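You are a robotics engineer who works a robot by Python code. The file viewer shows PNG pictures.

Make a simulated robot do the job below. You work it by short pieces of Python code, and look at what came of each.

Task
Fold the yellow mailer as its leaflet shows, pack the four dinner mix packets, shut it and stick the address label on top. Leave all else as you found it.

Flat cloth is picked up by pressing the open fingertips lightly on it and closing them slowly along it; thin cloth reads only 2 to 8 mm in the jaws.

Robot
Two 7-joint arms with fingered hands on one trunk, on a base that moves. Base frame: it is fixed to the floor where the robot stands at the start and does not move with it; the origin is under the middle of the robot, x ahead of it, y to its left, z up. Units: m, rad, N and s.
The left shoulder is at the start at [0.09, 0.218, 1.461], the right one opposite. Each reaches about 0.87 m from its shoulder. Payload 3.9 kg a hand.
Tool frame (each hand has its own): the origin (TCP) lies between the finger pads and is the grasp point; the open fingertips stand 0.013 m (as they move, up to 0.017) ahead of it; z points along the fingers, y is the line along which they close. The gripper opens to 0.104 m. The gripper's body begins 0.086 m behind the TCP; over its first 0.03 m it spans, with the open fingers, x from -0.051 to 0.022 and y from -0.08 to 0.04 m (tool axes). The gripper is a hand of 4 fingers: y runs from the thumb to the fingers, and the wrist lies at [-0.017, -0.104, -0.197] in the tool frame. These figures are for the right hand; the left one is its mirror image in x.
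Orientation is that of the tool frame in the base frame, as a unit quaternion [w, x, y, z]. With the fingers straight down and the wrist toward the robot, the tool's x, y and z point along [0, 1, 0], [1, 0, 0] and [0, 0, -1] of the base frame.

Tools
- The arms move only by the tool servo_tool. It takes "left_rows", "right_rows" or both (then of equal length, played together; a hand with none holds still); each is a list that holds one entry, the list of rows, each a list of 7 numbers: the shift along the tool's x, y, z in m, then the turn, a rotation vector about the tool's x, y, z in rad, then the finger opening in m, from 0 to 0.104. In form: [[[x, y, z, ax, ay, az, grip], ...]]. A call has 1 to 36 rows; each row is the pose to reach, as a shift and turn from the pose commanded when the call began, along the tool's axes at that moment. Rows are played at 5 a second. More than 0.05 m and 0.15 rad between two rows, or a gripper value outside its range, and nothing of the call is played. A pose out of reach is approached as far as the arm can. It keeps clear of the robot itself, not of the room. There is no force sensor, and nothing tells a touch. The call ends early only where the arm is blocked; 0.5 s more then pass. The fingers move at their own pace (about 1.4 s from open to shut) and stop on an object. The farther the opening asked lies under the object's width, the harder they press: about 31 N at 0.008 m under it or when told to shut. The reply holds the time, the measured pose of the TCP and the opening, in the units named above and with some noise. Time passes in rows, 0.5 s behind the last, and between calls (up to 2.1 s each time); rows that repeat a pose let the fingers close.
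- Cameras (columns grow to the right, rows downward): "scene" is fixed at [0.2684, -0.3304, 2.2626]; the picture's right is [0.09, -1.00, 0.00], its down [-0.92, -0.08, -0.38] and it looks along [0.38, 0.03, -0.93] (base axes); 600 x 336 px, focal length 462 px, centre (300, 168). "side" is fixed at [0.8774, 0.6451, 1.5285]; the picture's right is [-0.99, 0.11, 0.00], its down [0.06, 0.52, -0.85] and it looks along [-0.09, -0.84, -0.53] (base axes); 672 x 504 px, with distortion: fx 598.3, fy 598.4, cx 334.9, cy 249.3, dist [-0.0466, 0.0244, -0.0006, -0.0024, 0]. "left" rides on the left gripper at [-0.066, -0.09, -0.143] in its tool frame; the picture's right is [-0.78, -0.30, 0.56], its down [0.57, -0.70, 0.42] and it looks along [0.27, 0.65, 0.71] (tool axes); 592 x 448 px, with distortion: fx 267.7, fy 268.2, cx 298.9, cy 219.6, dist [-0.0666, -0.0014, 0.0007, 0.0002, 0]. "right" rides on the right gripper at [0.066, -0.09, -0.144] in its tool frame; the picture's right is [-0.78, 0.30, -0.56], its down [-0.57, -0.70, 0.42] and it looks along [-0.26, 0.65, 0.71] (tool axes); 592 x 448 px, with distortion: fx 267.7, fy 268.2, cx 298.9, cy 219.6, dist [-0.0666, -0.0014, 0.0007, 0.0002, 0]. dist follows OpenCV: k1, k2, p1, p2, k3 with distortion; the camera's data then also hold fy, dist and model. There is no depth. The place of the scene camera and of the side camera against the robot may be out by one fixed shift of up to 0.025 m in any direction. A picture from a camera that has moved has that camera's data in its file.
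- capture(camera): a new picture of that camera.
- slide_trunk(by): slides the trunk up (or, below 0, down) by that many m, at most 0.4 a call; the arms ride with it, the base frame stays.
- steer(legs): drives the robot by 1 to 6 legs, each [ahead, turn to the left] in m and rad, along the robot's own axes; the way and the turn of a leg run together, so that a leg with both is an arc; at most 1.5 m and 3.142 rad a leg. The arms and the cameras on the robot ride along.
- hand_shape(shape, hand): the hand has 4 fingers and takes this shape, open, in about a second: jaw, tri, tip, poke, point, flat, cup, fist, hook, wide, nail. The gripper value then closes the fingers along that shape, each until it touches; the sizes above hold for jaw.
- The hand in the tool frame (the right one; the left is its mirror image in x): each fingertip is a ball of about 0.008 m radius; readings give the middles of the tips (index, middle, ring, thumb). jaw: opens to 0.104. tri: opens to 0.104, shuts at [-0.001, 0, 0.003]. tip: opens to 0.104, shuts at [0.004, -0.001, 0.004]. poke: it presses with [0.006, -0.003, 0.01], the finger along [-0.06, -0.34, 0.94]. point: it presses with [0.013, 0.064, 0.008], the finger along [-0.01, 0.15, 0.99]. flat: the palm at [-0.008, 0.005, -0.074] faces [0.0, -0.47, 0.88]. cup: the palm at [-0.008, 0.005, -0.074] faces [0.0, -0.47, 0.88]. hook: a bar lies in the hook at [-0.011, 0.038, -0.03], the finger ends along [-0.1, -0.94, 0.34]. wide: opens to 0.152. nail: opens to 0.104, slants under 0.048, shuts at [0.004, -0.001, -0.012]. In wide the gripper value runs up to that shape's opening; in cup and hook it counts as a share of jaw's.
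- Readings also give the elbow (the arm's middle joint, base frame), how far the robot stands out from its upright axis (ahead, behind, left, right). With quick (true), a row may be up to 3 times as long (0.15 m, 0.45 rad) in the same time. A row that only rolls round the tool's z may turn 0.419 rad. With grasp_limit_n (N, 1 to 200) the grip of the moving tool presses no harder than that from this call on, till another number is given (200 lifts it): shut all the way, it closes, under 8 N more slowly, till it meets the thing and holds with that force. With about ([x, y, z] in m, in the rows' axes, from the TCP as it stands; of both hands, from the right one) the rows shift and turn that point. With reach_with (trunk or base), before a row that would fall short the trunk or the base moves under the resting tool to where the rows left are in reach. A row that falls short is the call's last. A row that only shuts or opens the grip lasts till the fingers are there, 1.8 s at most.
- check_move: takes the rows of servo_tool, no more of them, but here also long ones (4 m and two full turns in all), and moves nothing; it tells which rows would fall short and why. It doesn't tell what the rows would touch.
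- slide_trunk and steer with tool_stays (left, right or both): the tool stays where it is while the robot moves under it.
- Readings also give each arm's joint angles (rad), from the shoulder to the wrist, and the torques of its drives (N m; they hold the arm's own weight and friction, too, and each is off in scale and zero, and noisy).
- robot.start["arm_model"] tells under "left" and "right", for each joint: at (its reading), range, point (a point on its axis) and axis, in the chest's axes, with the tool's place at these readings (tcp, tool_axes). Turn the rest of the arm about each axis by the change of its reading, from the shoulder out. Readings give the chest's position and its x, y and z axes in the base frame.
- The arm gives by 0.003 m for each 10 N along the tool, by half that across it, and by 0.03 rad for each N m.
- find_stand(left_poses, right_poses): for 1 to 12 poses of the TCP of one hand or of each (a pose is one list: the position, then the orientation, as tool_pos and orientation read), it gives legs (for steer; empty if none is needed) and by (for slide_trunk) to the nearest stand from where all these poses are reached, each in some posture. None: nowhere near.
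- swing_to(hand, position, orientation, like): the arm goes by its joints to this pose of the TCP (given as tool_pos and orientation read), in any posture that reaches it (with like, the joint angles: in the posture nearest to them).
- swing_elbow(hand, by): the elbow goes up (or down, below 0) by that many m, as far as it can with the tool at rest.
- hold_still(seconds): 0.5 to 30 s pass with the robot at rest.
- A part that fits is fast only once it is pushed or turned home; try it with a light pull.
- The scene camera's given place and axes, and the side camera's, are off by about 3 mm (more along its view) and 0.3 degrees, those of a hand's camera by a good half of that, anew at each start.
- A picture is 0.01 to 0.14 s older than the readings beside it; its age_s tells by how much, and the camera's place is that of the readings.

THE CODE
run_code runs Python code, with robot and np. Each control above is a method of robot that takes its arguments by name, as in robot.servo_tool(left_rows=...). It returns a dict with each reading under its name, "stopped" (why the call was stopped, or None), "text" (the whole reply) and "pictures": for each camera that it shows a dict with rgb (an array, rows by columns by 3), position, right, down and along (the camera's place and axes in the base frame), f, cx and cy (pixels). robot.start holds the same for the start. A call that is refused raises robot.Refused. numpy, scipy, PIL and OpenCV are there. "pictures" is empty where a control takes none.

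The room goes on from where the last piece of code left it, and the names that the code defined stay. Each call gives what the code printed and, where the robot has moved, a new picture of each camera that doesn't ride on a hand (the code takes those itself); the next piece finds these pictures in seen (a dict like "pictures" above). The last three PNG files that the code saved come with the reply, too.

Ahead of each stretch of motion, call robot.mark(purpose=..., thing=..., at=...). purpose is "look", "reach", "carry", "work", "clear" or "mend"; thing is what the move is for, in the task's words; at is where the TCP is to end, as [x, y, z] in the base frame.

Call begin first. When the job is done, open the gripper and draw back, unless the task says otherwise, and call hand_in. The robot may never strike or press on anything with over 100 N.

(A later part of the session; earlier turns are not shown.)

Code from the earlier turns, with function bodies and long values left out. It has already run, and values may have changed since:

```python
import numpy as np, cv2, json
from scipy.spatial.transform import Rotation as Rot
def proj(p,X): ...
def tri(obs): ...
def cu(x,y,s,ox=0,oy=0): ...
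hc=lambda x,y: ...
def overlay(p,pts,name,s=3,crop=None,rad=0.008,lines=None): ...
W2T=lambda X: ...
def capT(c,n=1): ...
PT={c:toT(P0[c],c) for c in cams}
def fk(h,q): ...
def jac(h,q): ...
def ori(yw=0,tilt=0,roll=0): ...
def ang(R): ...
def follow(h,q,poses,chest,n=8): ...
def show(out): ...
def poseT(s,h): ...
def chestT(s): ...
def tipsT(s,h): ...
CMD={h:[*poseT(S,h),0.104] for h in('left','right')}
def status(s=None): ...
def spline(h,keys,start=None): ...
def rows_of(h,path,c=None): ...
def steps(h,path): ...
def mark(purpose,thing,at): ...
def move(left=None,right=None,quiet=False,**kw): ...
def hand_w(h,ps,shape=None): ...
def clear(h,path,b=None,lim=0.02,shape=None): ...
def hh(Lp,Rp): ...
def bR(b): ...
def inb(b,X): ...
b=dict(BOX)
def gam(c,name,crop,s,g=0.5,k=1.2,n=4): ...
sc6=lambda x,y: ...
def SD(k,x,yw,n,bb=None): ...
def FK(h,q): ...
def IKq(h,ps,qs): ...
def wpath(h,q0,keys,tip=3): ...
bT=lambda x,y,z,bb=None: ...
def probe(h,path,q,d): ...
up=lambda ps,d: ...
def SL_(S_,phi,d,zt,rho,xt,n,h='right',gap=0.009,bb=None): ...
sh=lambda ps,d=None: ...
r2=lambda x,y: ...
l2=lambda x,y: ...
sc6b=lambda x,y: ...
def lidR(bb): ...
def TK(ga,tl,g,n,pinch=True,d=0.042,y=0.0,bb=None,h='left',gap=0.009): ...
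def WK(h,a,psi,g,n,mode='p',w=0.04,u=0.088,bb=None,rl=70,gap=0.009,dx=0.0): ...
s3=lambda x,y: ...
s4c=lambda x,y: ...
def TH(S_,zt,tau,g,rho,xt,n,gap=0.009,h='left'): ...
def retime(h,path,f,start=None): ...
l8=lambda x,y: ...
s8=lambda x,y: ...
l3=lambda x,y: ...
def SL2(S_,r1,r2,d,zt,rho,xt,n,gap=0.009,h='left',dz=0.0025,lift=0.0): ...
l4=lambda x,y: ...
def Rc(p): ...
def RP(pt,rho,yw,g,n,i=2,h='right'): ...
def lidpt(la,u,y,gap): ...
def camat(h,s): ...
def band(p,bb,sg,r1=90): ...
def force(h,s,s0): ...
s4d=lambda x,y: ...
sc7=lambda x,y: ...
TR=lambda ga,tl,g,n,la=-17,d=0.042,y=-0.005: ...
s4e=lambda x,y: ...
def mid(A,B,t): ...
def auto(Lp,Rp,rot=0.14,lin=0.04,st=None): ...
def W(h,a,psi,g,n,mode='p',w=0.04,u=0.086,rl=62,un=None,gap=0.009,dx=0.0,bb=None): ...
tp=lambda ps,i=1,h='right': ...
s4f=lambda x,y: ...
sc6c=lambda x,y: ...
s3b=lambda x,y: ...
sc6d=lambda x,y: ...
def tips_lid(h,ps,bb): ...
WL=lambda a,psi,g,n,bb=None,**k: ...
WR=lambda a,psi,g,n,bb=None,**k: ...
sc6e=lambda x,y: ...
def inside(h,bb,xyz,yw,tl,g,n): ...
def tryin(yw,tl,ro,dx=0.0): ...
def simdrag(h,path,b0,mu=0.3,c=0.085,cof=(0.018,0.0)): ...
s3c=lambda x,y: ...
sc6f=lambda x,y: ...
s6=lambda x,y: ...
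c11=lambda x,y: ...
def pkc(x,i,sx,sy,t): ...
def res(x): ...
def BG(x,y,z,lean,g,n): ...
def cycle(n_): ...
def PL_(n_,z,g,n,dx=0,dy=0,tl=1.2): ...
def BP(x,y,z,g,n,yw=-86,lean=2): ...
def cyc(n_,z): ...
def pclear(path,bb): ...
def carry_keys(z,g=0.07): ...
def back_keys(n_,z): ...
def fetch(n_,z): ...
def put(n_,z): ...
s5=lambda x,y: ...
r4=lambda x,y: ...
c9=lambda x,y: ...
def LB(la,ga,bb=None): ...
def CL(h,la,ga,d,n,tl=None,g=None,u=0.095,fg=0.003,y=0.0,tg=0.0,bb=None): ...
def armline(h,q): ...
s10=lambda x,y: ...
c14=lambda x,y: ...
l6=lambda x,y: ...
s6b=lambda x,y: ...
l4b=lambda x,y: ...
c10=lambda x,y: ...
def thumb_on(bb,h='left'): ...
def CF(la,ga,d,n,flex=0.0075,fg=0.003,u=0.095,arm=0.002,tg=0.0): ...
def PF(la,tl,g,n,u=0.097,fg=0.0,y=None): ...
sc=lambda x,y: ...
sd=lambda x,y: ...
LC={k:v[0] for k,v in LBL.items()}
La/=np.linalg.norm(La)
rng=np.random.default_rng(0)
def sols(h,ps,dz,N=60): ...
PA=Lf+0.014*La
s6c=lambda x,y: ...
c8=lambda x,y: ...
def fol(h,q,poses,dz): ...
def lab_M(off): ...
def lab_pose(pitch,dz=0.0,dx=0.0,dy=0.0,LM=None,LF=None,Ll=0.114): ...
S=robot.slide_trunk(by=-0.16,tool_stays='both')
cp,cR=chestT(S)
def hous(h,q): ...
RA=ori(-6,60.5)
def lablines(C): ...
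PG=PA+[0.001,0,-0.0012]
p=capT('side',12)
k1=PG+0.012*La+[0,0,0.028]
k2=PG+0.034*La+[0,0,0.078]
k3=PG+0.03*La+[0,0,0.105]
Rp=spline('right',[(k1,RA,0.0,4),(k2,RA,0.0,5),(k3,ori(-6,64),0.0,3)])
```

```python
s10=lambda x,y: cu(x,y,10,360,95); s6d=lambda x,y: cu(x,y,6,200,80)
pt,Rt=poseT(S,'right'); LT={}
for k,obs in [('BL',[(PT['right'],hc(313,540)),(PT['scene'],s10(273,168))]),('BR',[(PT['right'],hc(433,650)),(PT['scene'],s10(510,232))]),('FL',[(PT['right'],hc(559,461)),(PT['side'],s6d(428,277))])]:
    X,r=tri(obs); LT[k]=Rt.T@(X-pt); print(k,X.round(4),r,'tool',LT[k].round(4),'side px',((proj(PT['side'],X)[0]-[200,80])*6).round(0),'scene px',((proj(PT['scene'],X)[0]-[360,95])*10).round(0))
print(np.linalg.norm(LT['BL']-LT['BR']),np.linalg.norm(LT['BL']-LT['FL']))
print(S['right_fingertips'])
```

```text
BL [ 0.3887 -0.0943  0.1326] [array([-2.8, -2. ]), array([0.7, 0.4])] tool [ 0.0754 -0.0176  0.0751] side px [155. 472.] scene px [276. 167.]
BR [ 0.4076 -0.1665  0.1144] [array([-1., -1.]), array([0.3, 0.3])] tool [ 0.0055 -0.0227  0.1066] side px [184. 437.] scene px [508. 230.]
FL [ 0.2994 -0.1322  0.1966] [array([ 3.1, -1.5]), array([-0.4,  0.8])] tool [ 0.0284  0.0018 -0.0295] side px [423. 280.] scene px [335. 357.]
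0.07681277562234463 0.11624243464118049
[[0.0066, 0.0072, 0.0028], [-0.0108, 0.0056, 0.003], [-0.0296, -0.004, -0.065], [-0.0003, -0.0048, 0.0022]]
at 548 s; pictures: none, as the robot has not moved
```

```python
def tool_for(pitch,far_box,roll=0.0,off=24.3,farT=None,dyaw=0.0):
    """label frame pitched; its far edge's middle at far_box (box frame, z over the table)"""
    M=lab_M(off); Rl=bR(b)@Rot.from_euler('ZYX',[dyaw,pitch,roll],degrees=True).as_matrix(); R=Rl@M.T
    ft=(LT['BL']+LT['BR'])/2 if farT is None else farT
    return np.array([b['x'],b['y'],0])+bR(b)@np.array(far_box)-R@ft,R
HV=tool_for(18,(0.057,-0.02,0.082),roll=-3)
print(HV[0].round(4),ang(HV[1]),{k:inb(b,HV[0]+HV[1]@v).round(4) for k,v in LT.items()})
c=CMD['right']; q=np.array(S['right_joint angles'])
for kk in [[(np.array([0.17,-0.03,0.19]),mid(c[1],HV[1],0.45),0.0,6),(np.array([0.0,0.15,0.165]),mid(c[1],HV[1],0.92),0.0,7),HV+(0.0,5)]]:
    Rp=spline('right',kk); _,Rp=auto(None,Rp)
    for o in follow('right',q,[x[:2] for x in Rp],(cp,cR),3): print(o['q'].round(2),round(o['e'],3),o['P'][3].round(2),o['P'][5].round(2),hous('right',o['q'])['z'])
    print(robot.check_move(right_rows=[rows_of('right',Rp)])['text'][:400])
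    clear('right',Rp,b); hh([CMD['left']],Rp)
```

```text
[-0.0366  0.2067  0.1318] [  2.2  71.8 -33.5] {'BL': array([0.0572, 0.0184, 0.0825]), 'BR': array([ 0.0568, -0.0584,  0.0815]), 'FL': array([-0.0458,  0.0196,  0.1363])}
[0.68 0.57 0.06 0.89 0.1  0.12 0.37] 0.0 [-0.23 -0.03  0.15] [ 0.09 -0.15  0.17] 0.111
[0.59 0.48 0.16 1.07 0.02 0.03 0.32] 0.0 [-0.25 -0.01  0.12] [ 0.07 -0.13  0.17] 0.113
[ 0.5   0.35  0.25  1.28 -0.09 -0.06  0.27] 0.0 [-0.27  0.01  0.09] [ 0.05 -0.1   0.17] 0.115
[ 0.43  0.21  0.29  1.46 -0.2  -0.12  0.24] 0.0 [-0.29  0.05  0.07] [ 0.02 -0.06  0.17] 0.115
[ 0.37  0.07  0.31  1.61 -0.3  -0.16  0.2 ] 0.0 [-0.31  0.08  0.05] [-0.01 -0.03  0.17] 0.115
[ 0.31 -0.06  0.31  1.73 -0.4  -0.17  0.16] 0.0 [-0.33  0.12  0.04] [-0.04 -0.    0.17] 0.115
[ 0.25 -0.21  0.29  1.83 -0.5  -0.16  0.11] 0.0 [-0.36  0.16  0.04] [-0.06  0.03  0.17] 0.113
[ 0.18 -0.36  0.25  1.91 -0.6  -0.11  0.06] 0.0 [-0.38  0.2   0.04] [-0.08  0.06  0.16] 0.111
[-0.01 -0.11  0.11  1.9  -1.67 -0.21  1.36] 0.004 [-0.42  0.13  0.02] [-0.11  0.1   0.16] 0.056
[-0.1  -0.11 -0.01  1.97 -1.79 -0.31  1.44] 0.0 [-0.45  0.13  0.02] [-0.13  0.13  0.15] 0.049
[-0.19 -0.1  -0.12  2.02 -1.89 -0.42  1.49] 0.0 [-0.48  0.13  0.02] [-0.16  0.16  0.14] 0.042
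[-0.26 -0.09 -0.22  2.04 -1.97 -0.51  1.51] 0.0 [-0.5   0.13  0.02] [-0.18  0.19  0.14] 0.036
[-0.31 -0.09 -0.31  2.05 -2.04 -0.59  1.53] 0.0 [-0.51  0.13  0.03] [-0.19  0.21  0.13] 0.029
[-0.34 -0.09 -0.37  2.05 -2.09 -0.66  1.54] 0.0 [-0.52  0.13  0.03] [-0.21  0.23  0.12] 0.023
[-0.36 -0.08 -0.42  2.03 -2.13 -0.72  1.56] 0.0 [-0.53  0.13  0.03] [-0.22  0.25  0.11] 0.016
[-0.38 -0.08 -0.47  2.01 -2.17 -0.77  1.57] 0.0 [-0.53  0.13  0.03] [-0.22  0.27  0.11] 0.007
[-0.39 -0.08 -0.51  1.99 -2.2  -0.82  1.59] 0.0 [-0.53  0.13  0.03] [-0.23  0.28  0.1 ] -0.002
[-0.4  -0.08 -0.53  1.97 -2.22 -0.86  1.6 ] 0.0 [-0.54  0.13  0.03] [-0.24  0.29  0.09] -0.009
[-0.4  -0.08 -0.54  1.96 -2.23 -0.87  1.61] 0.0 [-0.54  0.13  0.03] [-0.24  0.29  0.09] -0.011
every row is in reach
right fingertips at the last pose, as now bent (base frame): [[0.682, -0.106, 1.039], [0.669, -0.117, 1.041], [0.611, -0.077, 1.052], [0.673, -0.109, 1.029]]
  right near: 
  hand-hand (np.float64(0.059), 'ipip', 'ipip', 16)
at 548 s; pictures: scene, side
```

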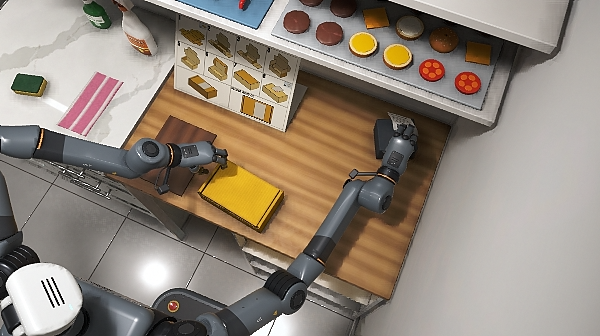

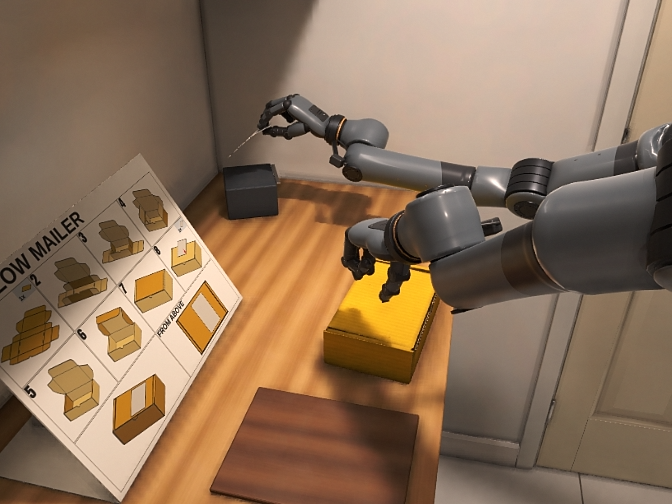

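```python
def sim(kk,v=True):
    Rp=spline('right',kk); _,Rp=auto(None,Rp)
    oo=follow('right',q,[x[:2] for x in Rp],(cp,cR),3)
    for o,x in list(zip(oo,Rp))[1::2]+[(oo[-1],Rp[-1])]: print(o['q'].round(2),round(o['e'],3),o['P'][3].round(2),o['P'][5].round(2),hous('right',o['q'])['z'],ang(x[1]))
    print(robot.check_move(right_rows=[rows_of('right',Rp)])['text'][:100].split('\n')[0]); print()
    return Rp
R1=sim([(np.array([0.26,-0.10,0.19]),ori(-14,80,-5),0.0,4),(np.array([0.10,0.04,0.18]),ori(-10,82,-25),0.0,6),(np.array([-0.01,0.17,0.155]),mid(ori(-10,82,-25),HV[1],0.8),0.0,5),HV+(0.0,4)])
R2=sim([(np.array([0.25,-0.12,0.18]),ori(-8,78,-15),0.0,4),(np.array([0.08,0.0,0.17]),ori(-5,78,-36),0.0,6),(np.array([-0.02,0.16,0.15]),mid(ori(-5,78,-36),HV[1],0.8),0.0,5),HV+(0.0,4)])
```

```text
[0.65 0.35 0.31 1.   0.   0.18 0.14] 0.0 [-0.24  0.02  0.12] [ 0.08 -0.12  0.15] 0.1 [-9.7 71.6 -1.4]
[ 0.6   0.03  0.53  1.24 -0.12  0.27 -0.12] 0.0 [-0.26  0.1   0.09] [ 0.05 -0.05  0.12] 0.073 [-14.  80.  -5.]
[ 0.55 -0.26  0.6   1.49 -0.23  0.27 -0.29] 0.0 [-0.29  0.18  0.08] [0.01 0.01 0.12] 0.067 [-12.7  81.1 -13. ]
[ 0.27 -0.37  0.32  1.85  0.56  0.24 -1.17] 0.0 [-0.36  0.2   0.05] [-0.03  0.08  0.11] 0.049 [-12.2  81.7 -19.9]
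[ 0.   -0.36  0.02  2.04  0.84  0.38 -1.51] 0.0 [-0.42  0.2   0.04] [-0.08  0.14  0.1 ] 0.043 [-10.  82. -25.]
[-0.25 -0.37 -0.27  2.18  0.88  0.46 -1.65] 0.0 [-0.49  0.21  0.04] [-0.14  0.19  0.1 ] 0.043 [ -4.   79.5 -30.1]
[-0.47 -0.36 -0.53  2.26  0.85  0.51 -1.76] 0.0 [-0.54  0.22  0.06] [-0.19  0.24  0.1 ] 0.047 [ -0.1  75.2 -32.4]
[-0.56 -0.33 -0.67  2.27  0.82  0.59 -1.79] 0.0 [-0.56  0.21  0.06] [-0.22  0.27  0.1 ] 0.042 [  1.4  73.1 -33.1]
[-0.59 -0.29 -0.74  2.24  0.8   0.66 -1.78] 0.0 [-0.57  0.2   0.07] [-0.23  0.29  0.09] 0.032 [  2.1  71.9 -33.4]
[-0.6  -0.28 -0.75  2.24  0.8   0.67 -1.78] 0.0 [-0.58  0.2   0.07] [-0.24  0.29  0.09] 0.03 [  2.2  71.8 -33.5]
every row is in reach

[ 0.65  0.35  0.32  1.   -0.01  0.16  0.13] 0.0 [-0.24  0.02  0.12] [ 0.08 -0.12  0.15] 0.099 [-8.3 70.5 -4.2]
[ 0.61  0.02  0.57  1.24 -0.16  0.24 -0.15] 0.0 [-0.26  0.1   0.09] [ 0.05 -0.06  0.12] 0.072 [ -8.3  77.6 -14. ]
[ 0.56 -0.25  0.66  1.48 -0.27  0.24 -0.32] 0.0 [-0.29  0.17  0.08] [ 0.01 -0.01  0.11] 0.066 [ -5.9  78.2 -23.9]
[ 0.3  -0.37  0.42  1.88  0.63  0.18 -1.3 ] 0.0 [-0.35  0.2   0.05] [-0.04  0.05  0.11] 0.049 [ -5.1  78.2 -31.8]
[ 0.01 -0.37  0.13  2.08  0.99  0.33 -1.7 ] 0.0 [-0.42  0.2   0.04] [-0.09  0.11  0.1 ] 0.046 [ -5.   78.1 -35.7]
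[-0.23 -0.37 -0.15  2.21  0.98  0.43 -1.76] 0.0 [-0.48  0.2   0.04] [-0.14  0.16  0.1 ] 0.044 [ -3.7  76.9 -35.8]
[-0.44 -0.35 -0.44  2.29  0.92  0.5  -1.79] 0.0 [-0.53  0.21  0.05] [-0.19  0.21  0.1 ] 0.045 [ -1.   74.7 -35. ]
[-0.55 -0.3  -0.63  2.3   0.88  0.58 -1.82] 0.0 [-0.56  0.2   0.06] [-0.22  0.26  0.1 ] 0.043 [  1.   72.9 -34.1]
[-0.57 -0.27 -0.71  2.27  0.86  0.65 -1.82] 0.0 [-0.57  0.2   0.06] [-0.23  0.28  0.09] 0.035 [  1.8  72.1 -33.6]
[-0.57 -0.26 -0.74  2.24  0.84  0.69 -1.81] 0.0 [-0.57  0.19  0.06] [-0.24  0.29  0.09] 0.03 [  2.2  71.8 -33.5]
[-0.57 -0.26 -0.74  2.24  0.84  0.69 -1.81] 0.0 [-0.57  0.19  0.06] [-0.24  0.29  0.09] 0.03 [  2.2  71.8 -33.5]
every row is in reach

at 548 s; pictures: scene, side
```

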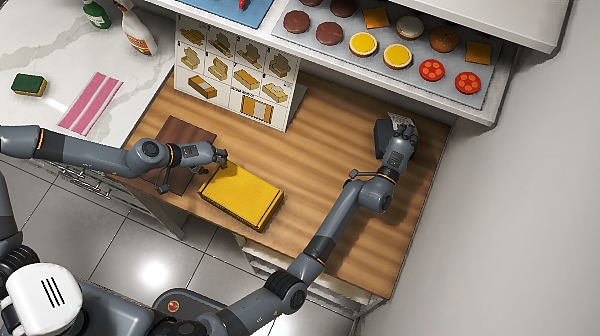

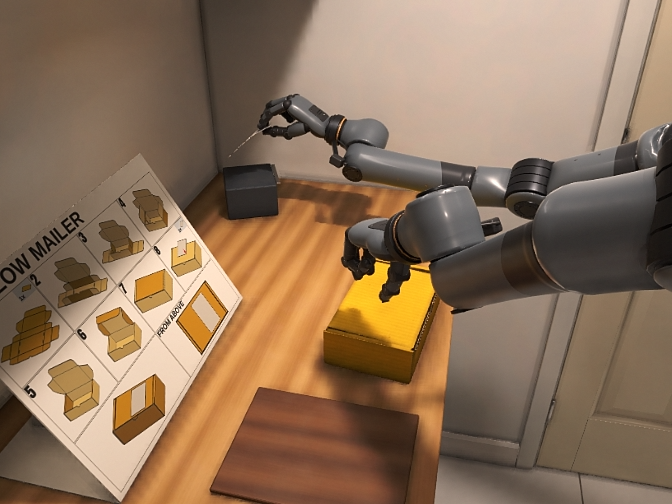

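```python
MIDP=(np.array([0.0,0.10,0.19]),mid(c[1],HV[1],0.9))
qe=IKq('right',HV,np.array([0.1,0.45,-0.95,1.95,1.57,1.5,-1.75])); print('hover',qe.round(2),(fk('right',qe)[2]@cR.T+cp)[3].round(2))
qm=follow('right',qe,[MIDP],(cp,cR),8)[-1]['q']; print('mid',qm.round(2))
for t in np.linspace(0,1,9):
    qq=q+(qm-q)*t; p_,R_=FK('right',qq); P=fk('right',qq)[2]@cR.T+cp; print(round(t,2),p_.round(3),ang(R_),P[3].round(2),P[5].round(2),hous('right',qq)['z'],hous('right',qq)['ymin'])
qs=q.copy(); q=IKq('right',c[:2],np.array([1.0,1.05,-1.2,0.9,1.6,0.45,-0.1])); print(q.round(2),(fk('right',q)[2]@cR.T+cp)[3].round(2))
R3=sim([(np.array([0.17,-0.03,0.18]),mid(c[1],HV[1],0.45),0.0,6),(np.array([0.0,0.15,0.16]),mid(c[1],HV[1],0.92),0.0,7),HV+(0.0,5)])
q=qs
```

```text
hover [ 0.08  0.49 -0.92  2.32  1.58  1.49 -2.12] [-0.4  -0.02  0.04]
mid [-0.47 -0.37 -0.29  2.48  1.63  0.23 -2.36]
0.0 [ 0.322 -0.162  0.184] [-5.2 63.8 -0.6] [-0.23 -0.03  0.16] [ 0.1  -0.16  0.18] 0.113 -0.238
0.12 [ 0.309 -0.071  0.121] [ 12.5  63.9 -14.2] [-0.25 -0.01  0.12] [ 0.09 -0.09  0.11] 0.063 -0.173
0.25 [0.278 0.013 0.075] [ 24.2  64.5 -23.1] [-0.29  0.01  0.08] [ 0.06 -0.02  0.06] 0.013 -0.103
0.38 [0.235 0.085 0.05 ] [ 30.8  66.1 -28.8] [-0.33  0.04  0.05] [0.02 0.05 0.03] -0.027 -0.033
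0.5 [0.187 0.138 0.048] [ 32.6  68.3 -32.2] [-0.38  0.07  0.03] [-0.03  0.11  0.02] -0.044 0.035
0.62 [0.14  0.168 0.067] [ 29.6  70.6 -33.4] [-0.43  0.1   0.02] [-0.08  0.15  0.03] -0.034 0.093
0.75 [0.096 0.171 0.1  ] [ 22.1  72.2 -32.3] [-0.47  0.14  0.02] [-0.12  0.18  0.05] -0.003 0.136
0.88 [0.052 0.148 0.142] [ 11.4  72.6 -30.2] [-0.51  0.17  0.03] [-0.16  0.19  0.1 ] 0.037 0.14
1.0 [0.005 0.102 0.187] [  0.6  71.6 -29.8] [-0.54  0.21  0.05] [-0.2   0.18  0.14] 0.084 0.118
[ 0.96  1.11 -1.02  1.01  2.    0.42 -0.52] [-0.24 -0.11  0.27]
[ 0.91  1.23 -1.03  1.25  2.27  0.54 -0.78] 0.0 [-0.26 -0.13  0.28] [ 0.07 -0.13  0.17] 0.11 [-5.8 64.7 -2.2]
[ 0.85  1.38 -1.05  1.63  2.5   0.81 -1.03] 0.0 [-0.29 -0.15  0.3 ] [ 0.02 -0.06  0.16] 0.105 [-5.3 66.1 -7. ]
[ 0.81  1.44 -1.05  1.92  2.58  1.09 -1.19] 0.0 [-0.31 -0.16  0.3 ] [-0.04 -0.    0.16] 0.1 [ -4.4  67.4 -12.1]
[ 0.78  1.43 -1.06  2.14  2.58  1.35 -1.34] 0.0 [-0.31 -0.16  0.3 ] [-0.08  0.06  0.15] 0.094 [ -3.2  68.6 -17. ]
[ 0.77  1.33 -1.09  2.31  2.5   1.61 -1.52] 0.0 [-0.3  -0.15  0.27] [-0.13  0.13  0.14] 0.084 [ -1.7  69.7 -22.3]
[ 0.76  1.17 -1.17  2.4   2.35  1.84 -1.71] 0.0 [-0.27 -0.13  0.24] [-0.18  0.19  0.13] 0.073 [ -0.1  70.7 -27.3]
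[ 0.74  1.01 -1.23  2.41  2.19  1.96 -1.86] 0.0 [-0.26 -0.1   0.2 ] [-0.21  0.23  0.12] 0.061 [  1.   71.3 -30.4]
[ 0.64  0.86 -1.23  2.38  2.01  1.97 -1.98] 0.0 [-0.27 -0.08  0.16] [-0.22  0.27  0.1 ] 0.045 [  1.7  71.5 -32.1]
[ 0.59  0.76 -1.25  2.34  1.89  1.97 -2.04] 0.0 [-0.27 -0.06  0.13] [-0.24  0.29  0.09] 0.031 [  2.2  71.7 -33.3]
[ 0.58  0.75 -1.26  2.33  1.88  1.98 -2.05] 0.0 [-0.27 -0.06  0.13] [-0.24  0.29  0.09] 0.029 [  2.2  71.8 -33.5]
every row is in reach
at 548 s; pictures: scene, side
```

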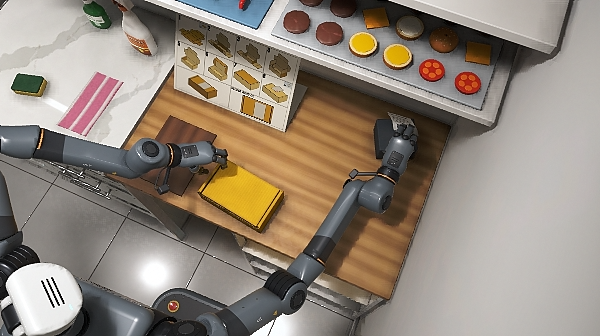

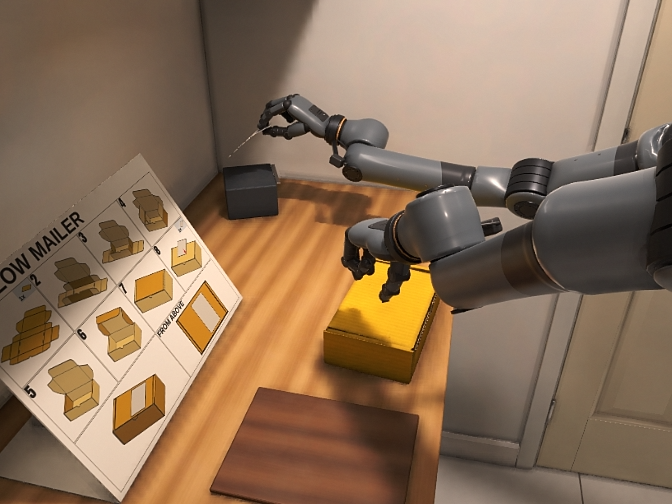

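```python
def swing_sim(h,q0,dz):
    q_=np.array(q0,float); ps=FK(h,q_); z0=(fk(h,q_)[2]@cR.T+cp)[3][2]
    for i in range(400):
        J=jac(h,q_)[3]; n=np.linalg.svd(J)[2][-1]; ez=lambda x:(fk(h,x)[2]@cR.T+cp)[3][2]
        if ez(q_+1e-3*n)<ez(q_): n=-n
        q_=IKq(h,ps,q_+0.02*n)
        if ez(q_)>=z0+dz: break
    return q_
kk=[(np.array([0.17,-0.03,0.18]),mid(c[1],HV[1],0.45),0.0,6),(np.array([0.0,0.15,0.16]),mid(c[1],HV[1],0.92),0.0,7),HV+(0.0,5)]
for dz in(0.02,0.04,0.06):
    q=swing_sim('right',qs,dz); print('dz',dz,q.round(2),(fk('right',q)[2]@cR.T+cp)[3].round(2)); R3=sim(kk)
q=qs
```

```text
dz 0.02 [ 0.69  0.69 -0.04  0.99  1.09  0.01 -0.47] [-0.24 -0.05  0.17]
[ 0.6   0.41  0.31  1.22  0.73 -0.15 -0.52] 0.0 [-0.25  0.    0.11] [ 0.07 -0.13  0.17] 0.114 [-5.8 64.7 -2.2]
[ 0.5   0.06  0.47  1.57  0.38 -0.26 -0.53] 0.0 [-0.28  0.09  0.07] [ 0.02 -0.06  0.16] 0.109 [-5.3 66.1 -7. ]
[ 0.38 -0.23  0.45  1.83  0.17 -0.26 -0.58] 0.0 [-0.32  0.16  0.05] [-0.04 -0.    0.16] 0.103 [ -4.4  67.4 -12.1]
[ 0.17 -0.37  0.27  1.89 -0.62 -0.08  0.08] 0.0 [-0.38  0.2   0.04] [-0.08  0.06  0.15] 0.101 [ -3.2  68.6 -17. ]
[-0.11 -0.04 -0.03  1.95 -1.77 -0.37  1.48] 0.0 [-0.45  0.11  0.02] [-0.13  0.13  0.14] 0.041 [ -1.7  69.7 -22.3]
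[-0.26 -0.05 -0.24  2.03 -1.95 -0.55  1.53] 0.0 [-0.5   0.12  0.02] [-0.18  0.19  0.13] 0.029 [ -0.1  70.7 -27.3]
[-0.33 -0.06 -0.38  2.04 -2.06 -0.69  1.54] 0.0 [-0.52  0.12  0.03] [-0.21  0.23  0.12] 0.018 [  1.   71.3 -30.4]
[-0.37 -0.06 -0.48  2.   -2.14 -0.79  1.57] 0.0 [-0.53  0.13  0.03] [-0.22  0.27  0.1 ] 0.004 [  1.7  71.5 -32.1]
[-0.38 -0.06 -0.54  1.96 -2.2  -0.87  1.59] 0.0 [-0.53  0.13  0.03] [-0.24  0.29  0.09] -0.009 [  2.2  71.7 -33.3]
[-0.39 -0.06 -0.55  1.95 -2.21 -0.88  1.59] 0.0 [-0.53  0.13  0.03] [-0.24  0.29  0.09] -0.012 [  2.2  71.8 -33.5]
every row is in reach

dz 0.04 [ 0.69  0.69 -0.04  0.99  1.09  0.01 -0.47] [-0.24 -0.05  0.17]
[ 0.6   0.41  0.31  1.22  0.73 -0.15 -0.52] 0.0 [-0.25  0.    0.11] [ 0.07 -0.13  0.17] 0.114 [-5.8 64.7 -2.2]
[ 0.5   0.06  0.47  1.57  0.38 -0.26 -0.53] 0.0 [-0.28  0.09  0.07] [ 0.02 -0.06  0.16] 0.109 [-5.3 66.1 -7. ]
[ 0.38 -0.23  0.45  1.83  0.17 -0.26 -0.58] 0.0 [-0.32  0.16  0.05] [-0.04 -0.    0.16] 0.103 [ -4.4  67.4 -12.1]
[ 0.17 -0.37  0.27  1.89 -0.62 -0.08  0.08] 0.0 [-0.38  0.2   0.04] [-0.08  0.06  0.15] 0.101 [ -3.2  68.6 -17. ]
[-0.11 -0.04 -0.03  1.95 -1.77 -0.37  1.48] 0.0 [-0.45  0.11  0.02] [-0.13  0.13  0.14] 0.041 [ -1.7  69.7 -22.3]
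[-0.26 -0.05 -0.24  2.03 -1.95 -0.55  1.53] 0.0 [-0.5   0.12  0.02] [-0.18  0.19  0.13] 0.029 [ -0.1  70.7 -27.3]
[-0.33 -0.06 -0.38  2.04 -2.06 -0.69  1.54] 0.0 [-0.52  0.12  0.03] [-0.21  0.23  0.12] 0.018 [  1.   71.3 -30.4]
[-0.37 -0.06 -0.48  2.   -2.14 -0.79  1.57] 0.0 [-0.53  0.13  0.03] [-0.22  0.27  0.1 ] 0.004 [  1.7  71.5 -32.1]
[-0.38 -0.06 -0.54  1.96 -2.2  -0.87  1.59] 0.0 [-0.53  0.13  0.03] [-0.24  0.29  0.09] -0.009 [  2.2  71.7 -33.3]
[-0.39 -0.06 -0.55  1.95 -2.21 -0.88  1.59] 0.0 [-0.53  0.13  0.03] [-0.24  0.29  0.09] -0.012 [  2.2  71.8 -33.5]
every row is in reach

dz 0.06 [ 0.69  0.69 -0.04  0.99  1.09  0.01 -0.47] [-0.24 -0.05  0.17]
[ 0.6   0.41  0.31  1.22  0.73 -0.15 -0.52] 0.0 [-0.25  0.    0.11] [ 0.07 -0.13  0.17] 0.114 [-5.8 64.7 -2.2]
[ 0.5   0.06  0.47  1.57  0.38 -0.26 -0.53] 0.0 [-0.28  0.09  0.07] [ 0.02 -0.06  0.16] 0.109 [-5.3 66.1 -7. ]
[ 0.38 -0.23  0.45  1.83  0.17 -0.26 -0.58] 0.0 [-0.32  0.16  0.05] [-0.04 -0.    0.16] 0.103 [ -4.4  67.4 -12.1]
[ 0.17 -0.37  0.27  1.89 -0.62 -0.08  0.08] 0.0 [-0.38  0.2   0.04] [-0.08  0.06  0.15] 0.101 [ -3.2  68.6 -17. ]
[-0.11 -0.04 -0.03  1.95 -1.77 -0.37  1.48] 0.0 [-0.45  0.11  0.02] [-0.13  0.13  0.14] 0.041 [ -1.7  69.7 -22.3]
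[-0.26 -0.05 -0.24  2.03 -1.95 -0.55  1.53] 0.0 [-0.5   0.12  0.02] [-0.18  0.19  0.13] 0.029 [ -0.1  70.7 -27.3]
[-0.33 -0.06 -0.38  2.04 -2.06 -0.69  1.54] 0.0 [-0.52  0.12  0.03] [-0.21  0.23  0.12] 0.018 [  1.   71.3 -30.4]
[-0.37 -0.06 -0.48  2.   -2.14 -0.79  1.57] 0.0 [-0.53  0.13  0.03] [-0.22  0.27  0.1 ] 0.004 [  1.7  71.5 -32.1]
[-0.38 -0.06 -0.54  1.96 -2.2  -0.87  1.59] 0.0 [-0.53  0.13  0.03] [-0.24  0.29  0.09] -0.009 [  2.2  71.7 -33.3]
[-0.39 -0.06 -0.55  1.95 -2.21 -0.88  1.59] 0.0 [-0.53  0.13  0.03] [-0.24  0.29  0.09] -0.012 [  2.2  71.8 -33.5]
every row is in reach
at 548 s; pictures: scene, side
```

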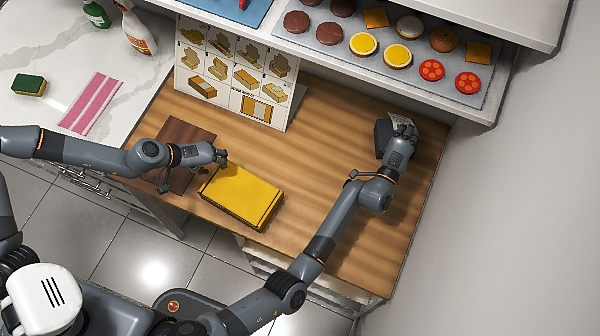

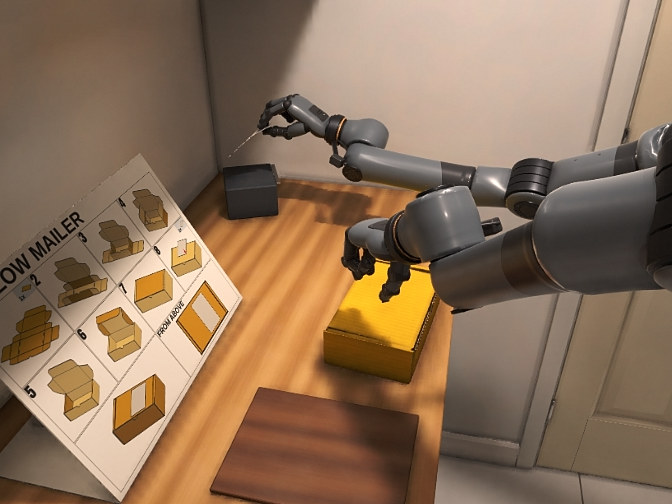

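```python
from scipy.optimize import minimize
import time
def labpts(ps):
    M=lab_M(24.3); FRt=LT['FL']-0.076*M[:,1]
    return np.array([ps[0]+ps[1]@v for v in (LT['BL'],LT['BR'],LT['FL'],FRt,(LT['BL']+LT['FL'])/2)])
Nl,Xl,rl=hand_w('left',CMD['left'])
def build(x):
    d1=Rot.from_rotvec(np.radians(x[0:3])).as_matrix(); d2=Rot.from_rotvec(np.radians(x[3:6])).as_matrix()
    return spline('right',[(np.array([0.22,-0.04,0.18])+x[6:9]*0.002,d1@mid(c[1],HV[1],0.35),0.0,5),(np.array([0.04,0.12,0.165])+x[9:12]*0.002,d2@mid(c[1],HV[1],0.75),0.0,6),HV+(0.0,7)])
def cost(x,v=False):
    Rp=build(x); oo=follow('right',qs,[p[:2] for p in Rp],(cp,cR),1); Q=np.array([qs]+[o['q'] for o in oo]); E_=np.array([o['P'][3] for o in oo])
    J=np.sum(np.diff(Q,axis=0)**2)*1.0+60*np.sum(np.maximum(E_[:,1]-0.04,0)**2)*10+20*np.sum([np.sum(np.maximum(0.25-o['marg'][[0,1,2,4,5,6]],0)**2) for o in oo])
    J+=20*np.sum(np.maximum(0.15-Q[1:,5],0)**2)+0.0002*np.sum(x**2)+1e3*sum(o['e'] for o in oo)
    for o,p in zip(oo,Rp):
        if o['P'][5][0]>-0.2: J+=2000*max(0.04-hous('right',o['q'])['z'],0)**2
        X=labpts(p); J+=3000*max(0.03-(np.linalg.norm(X[:,None]-Xl[None],axis=2)-rl).min(),0)**2+3000*max(0.081-X[:,2].min(),0)**2
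    return J
t0=time.time(); x0=np.array([0,-5,20,0,-3,15,0,0,0,0,0,0.]); print(cost(x0),time.time()-t0)
best=(cost(x0),x0); sg=6
while time.time()-t0<45:
    x=best[1]+rng.normal(0,sg,12)*(rng.random(12)<0.5); f_=cost(x)
    if f_<best[0]: best=(f_,x)
    sg=max(1.5,sg*0.997)
print(best[0],best[1].round(0))
Rp=build(best[1]); _,Rp=auto(None,Rp)
for o,x in zip(follow('right',qs,[p[:2] for p in Rp],(cp,cR),3),Rp): print(o['q'].round(2),o['P'][3].round(2),o['P'][5].round(2),hous('right',o['q'])['z'],x[0].round(2),ang(x[1]))
```

```text
102.35636040483236 0.0585329532623291
90.49611885180366 [ -3. -10.  28.   0.  -4.  15.   1.   4.  -2.  14.  -3.   3.]
[ 0.69  0.61 -0.02  0.85  0.14  0.2   0.41] [-0.23 -0.03  0.15] [ 0.09 -0.15  0.17] 0.103 [ 0.32 -0.15  0.18] [-2.7 65.5 -1.3]
[ 0.59  0.63 -0.06  0.95  0.13  0.28  0.45] [-0.25 -0.04  0.14] [ 0.08 -0.15  0.15] 0.085 [ 0.3  -0.13  0.18] [ 6.2 69.  -5.5]
[ 0.5   0.64 -0.08  1.07  0.12  0.38  0.48] [-0.28 -0.05  0.12] [ 0.06 -0.14  0.14] 0.067 [ 0.27 -0.1   0.18] [ 19.8  72.6 -13.6]
[ 0.41  0.64 -0.09  1.18  0.1   0.44  0.48] [-0.3  -0.06  0.11] [ 0.04 -0.13  0.13] 0.054 [ 0.25 -0.06  0.18] [ 33.5  74.8 -23.2]
[ 0.32  0.61 -0.07  1.32  0.07  0.43  0.47] [-0.32 -0.05  0.09] [ 0.02 -0.11  0.12] 0.049 [ 0.22 -0.03  0.18] [ 41.8  75.7 -29.2]
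[ 0.22  0.53 -0.03  1.49  0.03  0.34  0.42] [-0.35 -0.04  0.07] [-0.01 -0.08  0.12] 0.05 [ 0.2  -0.01  0.18] [ 41.   75.7 -29.4]
[ 0.13  0.39  0.01  1.66 -0.04  0.23  0.34] [-0.37 -0.01  0.05] [-0.04 -0.04  0.12] 0.054 [0.17 0.02 0.17] [ 37.1  75.5 -28.6]
[ 0.05  0.21  0.02  1.82 -0.14  0.13  0.25] [-0.4   0.04  0.03] [-0.07  0.    0.12] 0.059 [0.14 0.05 0.17] [ 31.7  75.3 -27.6]
[-0.02  0.    0.    1.94 -0.25  0.07  0.14] [-0.43  0.1   0.02] [-0.1   0.05  0.12] 0.066 [0.12 0.07 0.17] [ 25.7  74.9 -26.6]
[-0.11 -0.21 -0.04  2.02 -0.37  0.06  0.02] [-0.45  0.16  0.02] [-0.13  0.09  0.12] 0.073 [0.09 0.09 0.17] [ 20.   74.6 -25.8]
[-0.21 -0.37 -0.15  2.14 -0.07  0.01 -0.47] [-0.48  0.2   0.04] [-0.15  0.12  0.12] 0.069 [0.07 0.11 0.17] [ 15.5  74.2 -25.3]
[-0.35 -0.37 -0.21  2.31  1.01  0.   -1.58] [-0.51  0.21  0.05] [-0.17  0.15  0.11] 0.048 [0.05 0.13 0.17] [ 12.   73.8 -25.6]
[-0.42 -0.28 -0.27  2.38  1.63  0.14 -2.19] [-0.53  0.19  0.04] [-0.19  0.19  0.11] 0.055 [0.03 0.15 0.16] [  9.1  73.4 -26.6]
[-0.45 -0.2  -0.46  2.37  1.29  0.37 -1.97] [-0.55  0.17  0.04] [-0.2   0.22  0.11] 0.05 [0.01 0.17 0.15] [  6.7  72.9 -28.3]
[-0.47 -0.15 -0.58  2.34  1.17  0.55 -1.93] [-0.55  0.16  0.04] [-0.22  0.25  0.1 ] 0.043 [-0.01  0.18  0.15] [  4.8  72.5 -30.1]
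[-0.48 -0.14 -0.67  2.31  1.08  0.68 -1.92] [-0.56  0.16  0.04] [-0.23  0.27  0.09] 0.037 [-0.02  0.2   0.14] [  3.4  72.1 -31.7]
[-0.48 -0.13 -0.72  2.28  1.03  0.76 -1.92] [-0.56  0.16  0.04] [-0.23  0.29  0.09] 0.032 [-0.03  0.2   0.13] [  2.5  71.9 -33. ]
[-0.48 -0.13 -0.74  2.27  1.01  0.79 -1.92] [-0.56  0.16  0.04] [-0.24  0.29  0.09] 0.03 [-0.04  0.21  0.13] [  2.2  71.8 -33.5]
at 548 s; pictures: none, as the robot has not moved
```

```python
for key in [(np.array([0.19,-0.04,0.17]),ori(4,76,-10)),(np.array([0.20,-0.05,0.17]),ori(10,75,-12))]:
    Ra=spline('right',[key+(0.0,7)])
    oo=follow('right',qs,[p[:2] for p in Ra],(cp,cR),3); show(oo[2::2]); q1=oo[-1]['q']; print(hous('right',q1)['z'])
    for dz in np.linspace(0.02,0.15,8): o=follow('right',q1,[key],(cp+[0,0,dz],cR),2); q1=o[-1]['q']
    show(o)
    Rb=spline('right',[(np.array([0.02,0.14,0.16]),mid(key[1],HV[1],0.8),0.0,6),HV+(0.0,6)],start=key+(0.0,))
    low=tool_for(18,(0.05,-0.02,0.05),roll=-3); away=(low[0]+[-0.05,-0.01,0.0],low[1]); away2=(away[0]+[0,-0.15,0.08],ori(0,60))
    show(follow('right',q1,[p[:2] for p in Rb[1::2]]+[low,away,away2],(cp+[0,0,0.15],cR),4)); print()
```

```text
q [ 0.48  0.41  0.19  1.22 -0.01  0.08  0.3 ] err 0.000 elb [-0.28 -0.    0.09] wr [ 0.05 -0.11  0.15] ymin -0.13 marg 0.81 j2
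  q [ 0.31  0.22  0.23  1.5  -0.11  0.1   0.23] err 0.000 elb [-0.33  0.04  0.05] wr [-0.   -0.06  0.13] ymin -0.08 marg 0.62 j2
  q [ 0.23  0.13  0.22  1.6  -0.15  0.13  0.2 ] err 0.000 elb [-0.35  0.06  0.04] wr [-0.03 -0.04  0.12] ymin -0.05 marg 0.53 j2
0.063
  q [ 0.24  0.09  0.24  1.19 -0.08  0.55  0.08] err 0.000 elb [-0.35  0.07  0.19] wr [-0.03 -0.04  0.12] ymin -0.04 marg 0.49 j2
  q [ 0.12 -0.11  0.26  1.4  -0.15  0.48 -0.05] err 0.000 elb [-0.39  0.13  0.18] wr [-0.06  0.02  0.12] ymin -0.03 marg 0.29 j2
  q [-0.19 -0.31 -0.03  1.74  0.21  0.47 -0.69] err 0.000 elb [-0.47  0.19  0.18] wr [-0.14  0.13  0.12] ymin 0.04 marg 0.09 j2
  q [-0.41 -0.36 -0.3   1.84  0.41  0.62 -1.06] err 0.000 elb [-0.53  0.21  0.2 ] wr [-0.19  0.21  0.11] ymin 0.13 marg 0.04 j2
  q [-0.49 -0.37 -0.42  1.81  0.42  0.75 -1.15] err 0.000 elb [-0.54  0.21  0.21] wr [-0.21  0.25  0.11] ymin 0.13 marg 0.03 j2
  q [-0.53 -0.37 -0.5   1.76  0.43  0.86 -1.2 ] err 0.000 elb [-0.55  0.22  0.21] wr [-0.23  0.28  0.09] ymin 0.13 marg 0.03 j2
  q [-0.54 -0.37 -0.52  1.73  0.43  0.91 -1.22] err 0.000 elb [-0.55  0.22  0.21] wr [-0.24  0.29  0.09] ymin 0.13 marg 0.03 j2
  q [-0.5  -0.34 -0.49  1.62  0.44  0.99 -1.17] err 0.000 elb [-0.55  0.21  0.21] wr [-0.24  0.29  0.05] ymin 0.13 marg 0.06 j2
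  q [-0.66 -0.28 -0.58  1.72  0.41  1.03 -1.14] err 0.000 elb [-0.59  0.2   0.22] wr [-0.29  0.28  0.05] ymin 0.12 marg 0.12 j2
  q [-0.85  0.21 -0.17  2.41  0.69  0.16 -0.57] err 0.000 elb [-0.66  0.06  0.25] wr [-0.32  0.03  0.19] ymin 0.03 marg 0.10 j4

  q [0.49 0.47 0.14 1.18 0.03 0.11 0.34] err 0.000 elb [-0.28 -0.02  0.1 ] wr [ 0.05 -0.12  0.15] ymin -0.14 marg 0.87 j2
  q [ 0.31  0.34  0.17  1.44 -0.05  0.13  0.3 ] err 0.000 elb [-0.32  0.01  0.06] wr [ 0.01 -0.08  0.13] ymin -0.10 marg 0.74 j2
  q [ 0.23  0.28  0.16  1.55 -0.08  0.15  0.28] err 0.000 elb [-0.35  0.02  0.05] wr [-0.02 -0.06  0.12] ymin -0.07 marg 0.68 j2
0.061
  q [ 0.26  0.21  0.15  1.12 -0.01  0.57  0.15] err 0.000 elb [-0.34  0.04  0.19] wr [-0.02 -0.06  0.12] ymin -0.06 marg 0.62 j2
  q [ 0.12 -0.01  0.2   1.38 -0.1   0.47 -0.01] err 0.000 elb [-0.39  0.1   0.17] wr [-0.06 -0.    0.12] ymin -0.05 marg 0.39 j2
  q [-0.18 -0.34  0.03  1.71  0.04  0.45 -0.52] err 0.000 elb [-0.47  0.19  0.18] wr [-0.13  0.12  0.12] ymin 0.02 marg 0.06 j2
  q [-0.41 -0.33 -0.31  1.85  0.45  0.61 -1.09] err 0.000 elb [-0.53  0.2   0.2 ] wr [-0.19  0.21  0.11] ymin 0.13 marg 0.08 j2
  q [-0.5  -0.37 -0.42  1.82  0.41  0.74 -1.14] err 0.000 elb [-0.54  0.21  0.21] wr [-0.21  0.25  0.11] ymin 0.13 marg 0.03 j2
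  q [-0.53 -0.37 -0.5   1.76  0.43  0.86 -1.2 ] err 0.000 elb [-0.55  0.22  0.21] wr [-0.23  0.28  0.09] ymin 0.13 marg 0.03 j2
  q [-0.54 -0.37 -0.52  1.73  0.43  0.91 -1.22] err 0.000 elb [-0.55  0.22  0.21] wr [-0.24  0.29  0.09] ymin 0.13 marg 0.03 j2
  q [-0.5  -0.34 -0.49  1.62  0.44  0.99 -1.17] err 0.000 elb [-0.55  0.21  0.21] wr [-0.24  0.29  0.05] ymin 0.13 marg 0.06 j2
  q [-0.66 -0.28 -0.58  1.72  0.41  1.03 -1.14] err 0.000 elb [-0.59  0.2   0.22] wr [-0.29  0.28  0.05] ymin 0.12 marg 0.12 j2
  q [-0.85  0.21 -0.17  2.41  0.69  0.16 -0.57] err 0.000 elb [-0.66  0.06  0.25] wr [-0.32  0.03  0.19] ymin 0.03 marg 0.10 j4
at 548 s; pictures: none, as the robot has not moved
```

```python
key=(np.array([0.20,-0.05,0.17]),ori(8,75,-11))
Ra=spline('right',[key+(0.0,7)])
oo=follow('right',qs,[p[:2] for p in Ra],(cp,cR),3); q1=oo[-1]['q']
for dz in np.linspace(0.02,0.15,8): o=follow('right',q1,[key],(cp+[0,0,dz],cR),2); q1=o[-1]['q']
show(o); cps=cp.copy(); cp=cp+[0,0,0.15]
Rb=spline('right',[(np.array([0.02,0.14,0.16]),mid(key[1],HV[1],0.8),0.0,6),HV+(0.0,6)],start=key+(0.0,))
for dz in(0.02,0.04,0.07):
    q2=swing_sim('right',q1,dz); print(dz,q2.round(2),(fk('right',q2)[2]@cR.T+cp)[3].round(2),hous('right',q2)['z'])
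    show(follow('right',q2,[p[:2] for p in Rb[3::4]]+[low,away],(cp,cR),6))
cp=cps
print(robot.check_move(right_rows=[rows_of('right',Ra)])['text'][:60]); clear('right',Ra,b); print(min(labpts(p)[:,2].min() for p in Ra),steps('right',Ra))
```

```text
q [ 0.26  0.19  0.17  1.13 -0.03  0.56  0.14] err 0.000 elb [-0.34  0.05  0.19] wr [-0.02 -0.06  0.12] ymin -0.06 marg 0.59 j2
0.02 [ 0.2   0.49 -0.19  1.28  0.8   0.56 -0.34] [-0.35 -0.03  0.21] 0.069
  q [-0.21 -0.11 -0.13  1.82  0.64  0.45 -0.97] err 0.000 elb [-0.48  0.13  0.17] wr [-0.13  0.12  0.12] ymin -0.03 marg 0.29 j2
  q [-0.48 -0.32 -0.44  1.83  0.49  0.75 -1.2 ] err 0.000 elb [-0.54  0.2   0.2 ] wr [-0.21  0.25  0.11] ymin 0.11 marg 0.08 j2
  q [-0.53 -0.35 -0.53  1.73  0.46  0.91 -1.24] err 0.000 elb [-0.55  0.21  0.21] wr [-0.24  0.29  0.09] ymin 0.13 marg 0.05 j2
  q [-0.49 -0.32 -0.51  1.63  0.47  1.   -1.19] err 0.000 elb [-0.55  0.2   0.21] wr [-0.24  0.29  0.05] ymin 0.13 marg 0.08 j2
  q [-0.65 -0.26 -0.59  1.73  0.44  1.04 -1.16] err 0.000 elb [-0.59  0.19  0.22] wr [-0.29  0.28  0.05] ymin 0.12 marg 0.14 j2
0.04 [ 0.22  0.64 -0.35  1.32  1.09  0.64 -0.48] [-0.35 -0.06  0.23] 0.066
  q [-0.19  0.16 -0.26  1.87  1.12  0.59 -1.27] err 0.000 elb [-0.48  0.06  0.17] wr [-0.13  0.12  0.12] ymin -0.05 marg 0.56 j2
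  q [-0.37 -0.03 -0.55  1.9   0.93  0.9  -1.47] err 0.000 elb [-0.53  0.12  0.18] wr [-0.21  0.25  0.11] ymin 0.07 marg 0.37 j2
  q [-0.39 -0.07 -0.66  1.81  0.86  1.05 -1.49] err 0.000 elb [-0.54  0.14  0.18] wr [-0.24  0.29  0.09] ymin 0.10 marg 0.33 j2
  q [-0.36 -0.06 -0.66  1.7   0.85  1.13 -1.42] err 0.000 elb [-0.53  0.13  0.18] wr [-0.24  0.29  0.05] ymin 0.10 marg 0.34 j2
  q [-0.5   0.01 -0.72  1.79  0.81  1.17 -1.39] err 0.000 elb [-0.57  0.12  0.19] wr [-0.29  0.28  0.05] ymin 0.10 marg 0.41 j2
0.07 [ 0.29  0.8  -0.56  1.35  1.37  0.77 -0.56] [-0.34 -0.09  0.26] 0.064
  q [-0.06  0.55 -0.5   1.9   1.53  0.93 -1.39] err 0.000 elb [-0.44 -0.04  0.2 ] wr [-0.13  0.12  0.12] ymin -0.09 marg 0.61 j4
  q [-0.16  0.32 -0.74  1.94  1.32  1.21 -1.64] err 0.000 elb [-0.47  0.03  0.18] wr [-0.21  0.25  0.11] ymin -0.03 marg 0.57 j4
  q [-0.17  0.23 -0.84  1.85  1.22  1.32 -1.66] err 0.000 elb [-0.48  0.05  0.17] wr [-0.24  0.29  0.09] ymin 0.03 marg 0.63 j2
  q [-0.16  0.22 -0.86  1.74  1.2   1.38 -1.58] err 0.000 elb [-0.48  0.06  0.17] wr [-0.24  0.29  0.05] ymin 0.05 marg 0.62 j2
  q [-0.27  0.29 -0.92  1.84  1.14  1.43 -1.57] err 0.000 elb [-0.51  0.04  0.18] wr [-0.29  0.28  0.05] ymin 0.04 marg 0.58 j6
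every row is in reach
right fingertips at the last pose, as 
  right near: 
0.11375398572600823 (np.float64(0.03556306141709312), 0.04519226409740306)
at 548 s; pictures: scene, side
```

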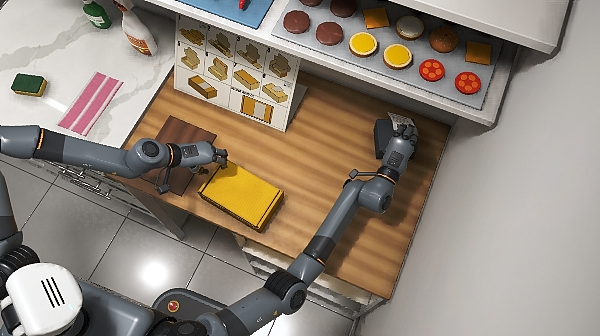

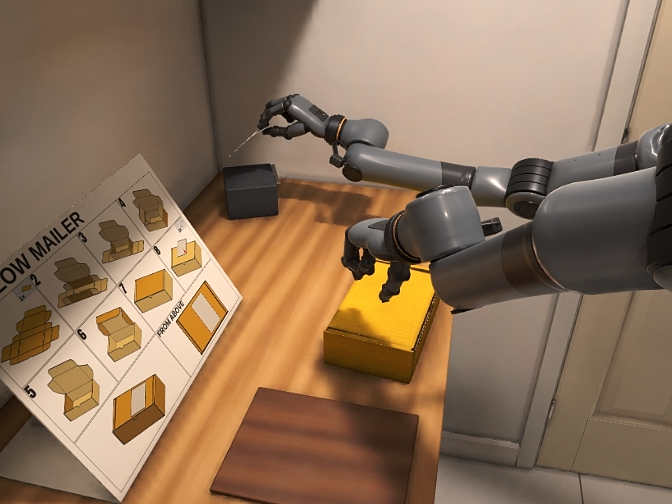

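```python
mark('carry','address label',HV[0])
move(None,Ra,quiet=True)
S=robot.slide_trunk(by=0.15,tool_stays='both'); cp,cR=chestT(S)
ez=W2T(S['right_elbow'])[2]; print(ez,S['right_joint angles'],S['stopped'])
if ez<0.24:
    S=robot.swing_elbow(hand='right',by=round(float(0.26-ez),3)); cp,cR=chestT(S)
status(); print(hous('right',S['right_joint angles']))
gam('right','o1.png',(0,0,592,448),2,0.6,1.1,8)
gam('left','o2.png',(0,0,592,448),2,0.6,1.1,8)
```

```text
0.19009999999999994 [0.255, 0.188, 0.182, 1.148, -0.049, 0.539, 0.15] None
t 554.7 stopped None chest [-0.528  0.318  0.457]
left tri [0.009  0.3007 0.1495] [-45.   12.1   0.2] w 0.0344 dev [-1.   0.7 -0.5] [ 0.1 -0.2  0. ] elb [-0.2   0.69  0.5 ] q [1.545, 0.894, -2.011, 1.932, 0.07, -0.391, 1.721]
   tips [[0.0207, 0.2762, 0.1511], [0.0348, 0.2901, 0.1514], [0.0182, 0.3346, 0.2006], [-0.009, 0.318, 0.1411]]
right tri [ 0.2006 -0.0499  0.1726] [  9.2  74.9 -12. ] w 0.0 dev [0.6 0.1 2.6] [-0.3  0.1  0.2] elb [-0.34 -0.09  0.26] q [0.271, 0.794, -0.529, 1.367, 1.353, 0.737, -0.574]
   tips [[0.2054, -0.0431, 0.1785], [0.2039, -0.0611, 0.1782], [0.1356, -0.076, 0.1869], [0.2015, -0.0505, 0.1674]]
{'z': np.float64(0.067), 'a': array([ 0.17, -0.87, -0.46]), 'f': array([ 0.91,  0.31, -0.26]), 'ymin': np.float64(-0.139), 'c': array([-0.034,  0.026,  0.168])}
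at 555 s; pictures: scene, side, o1.png, o2.png
```

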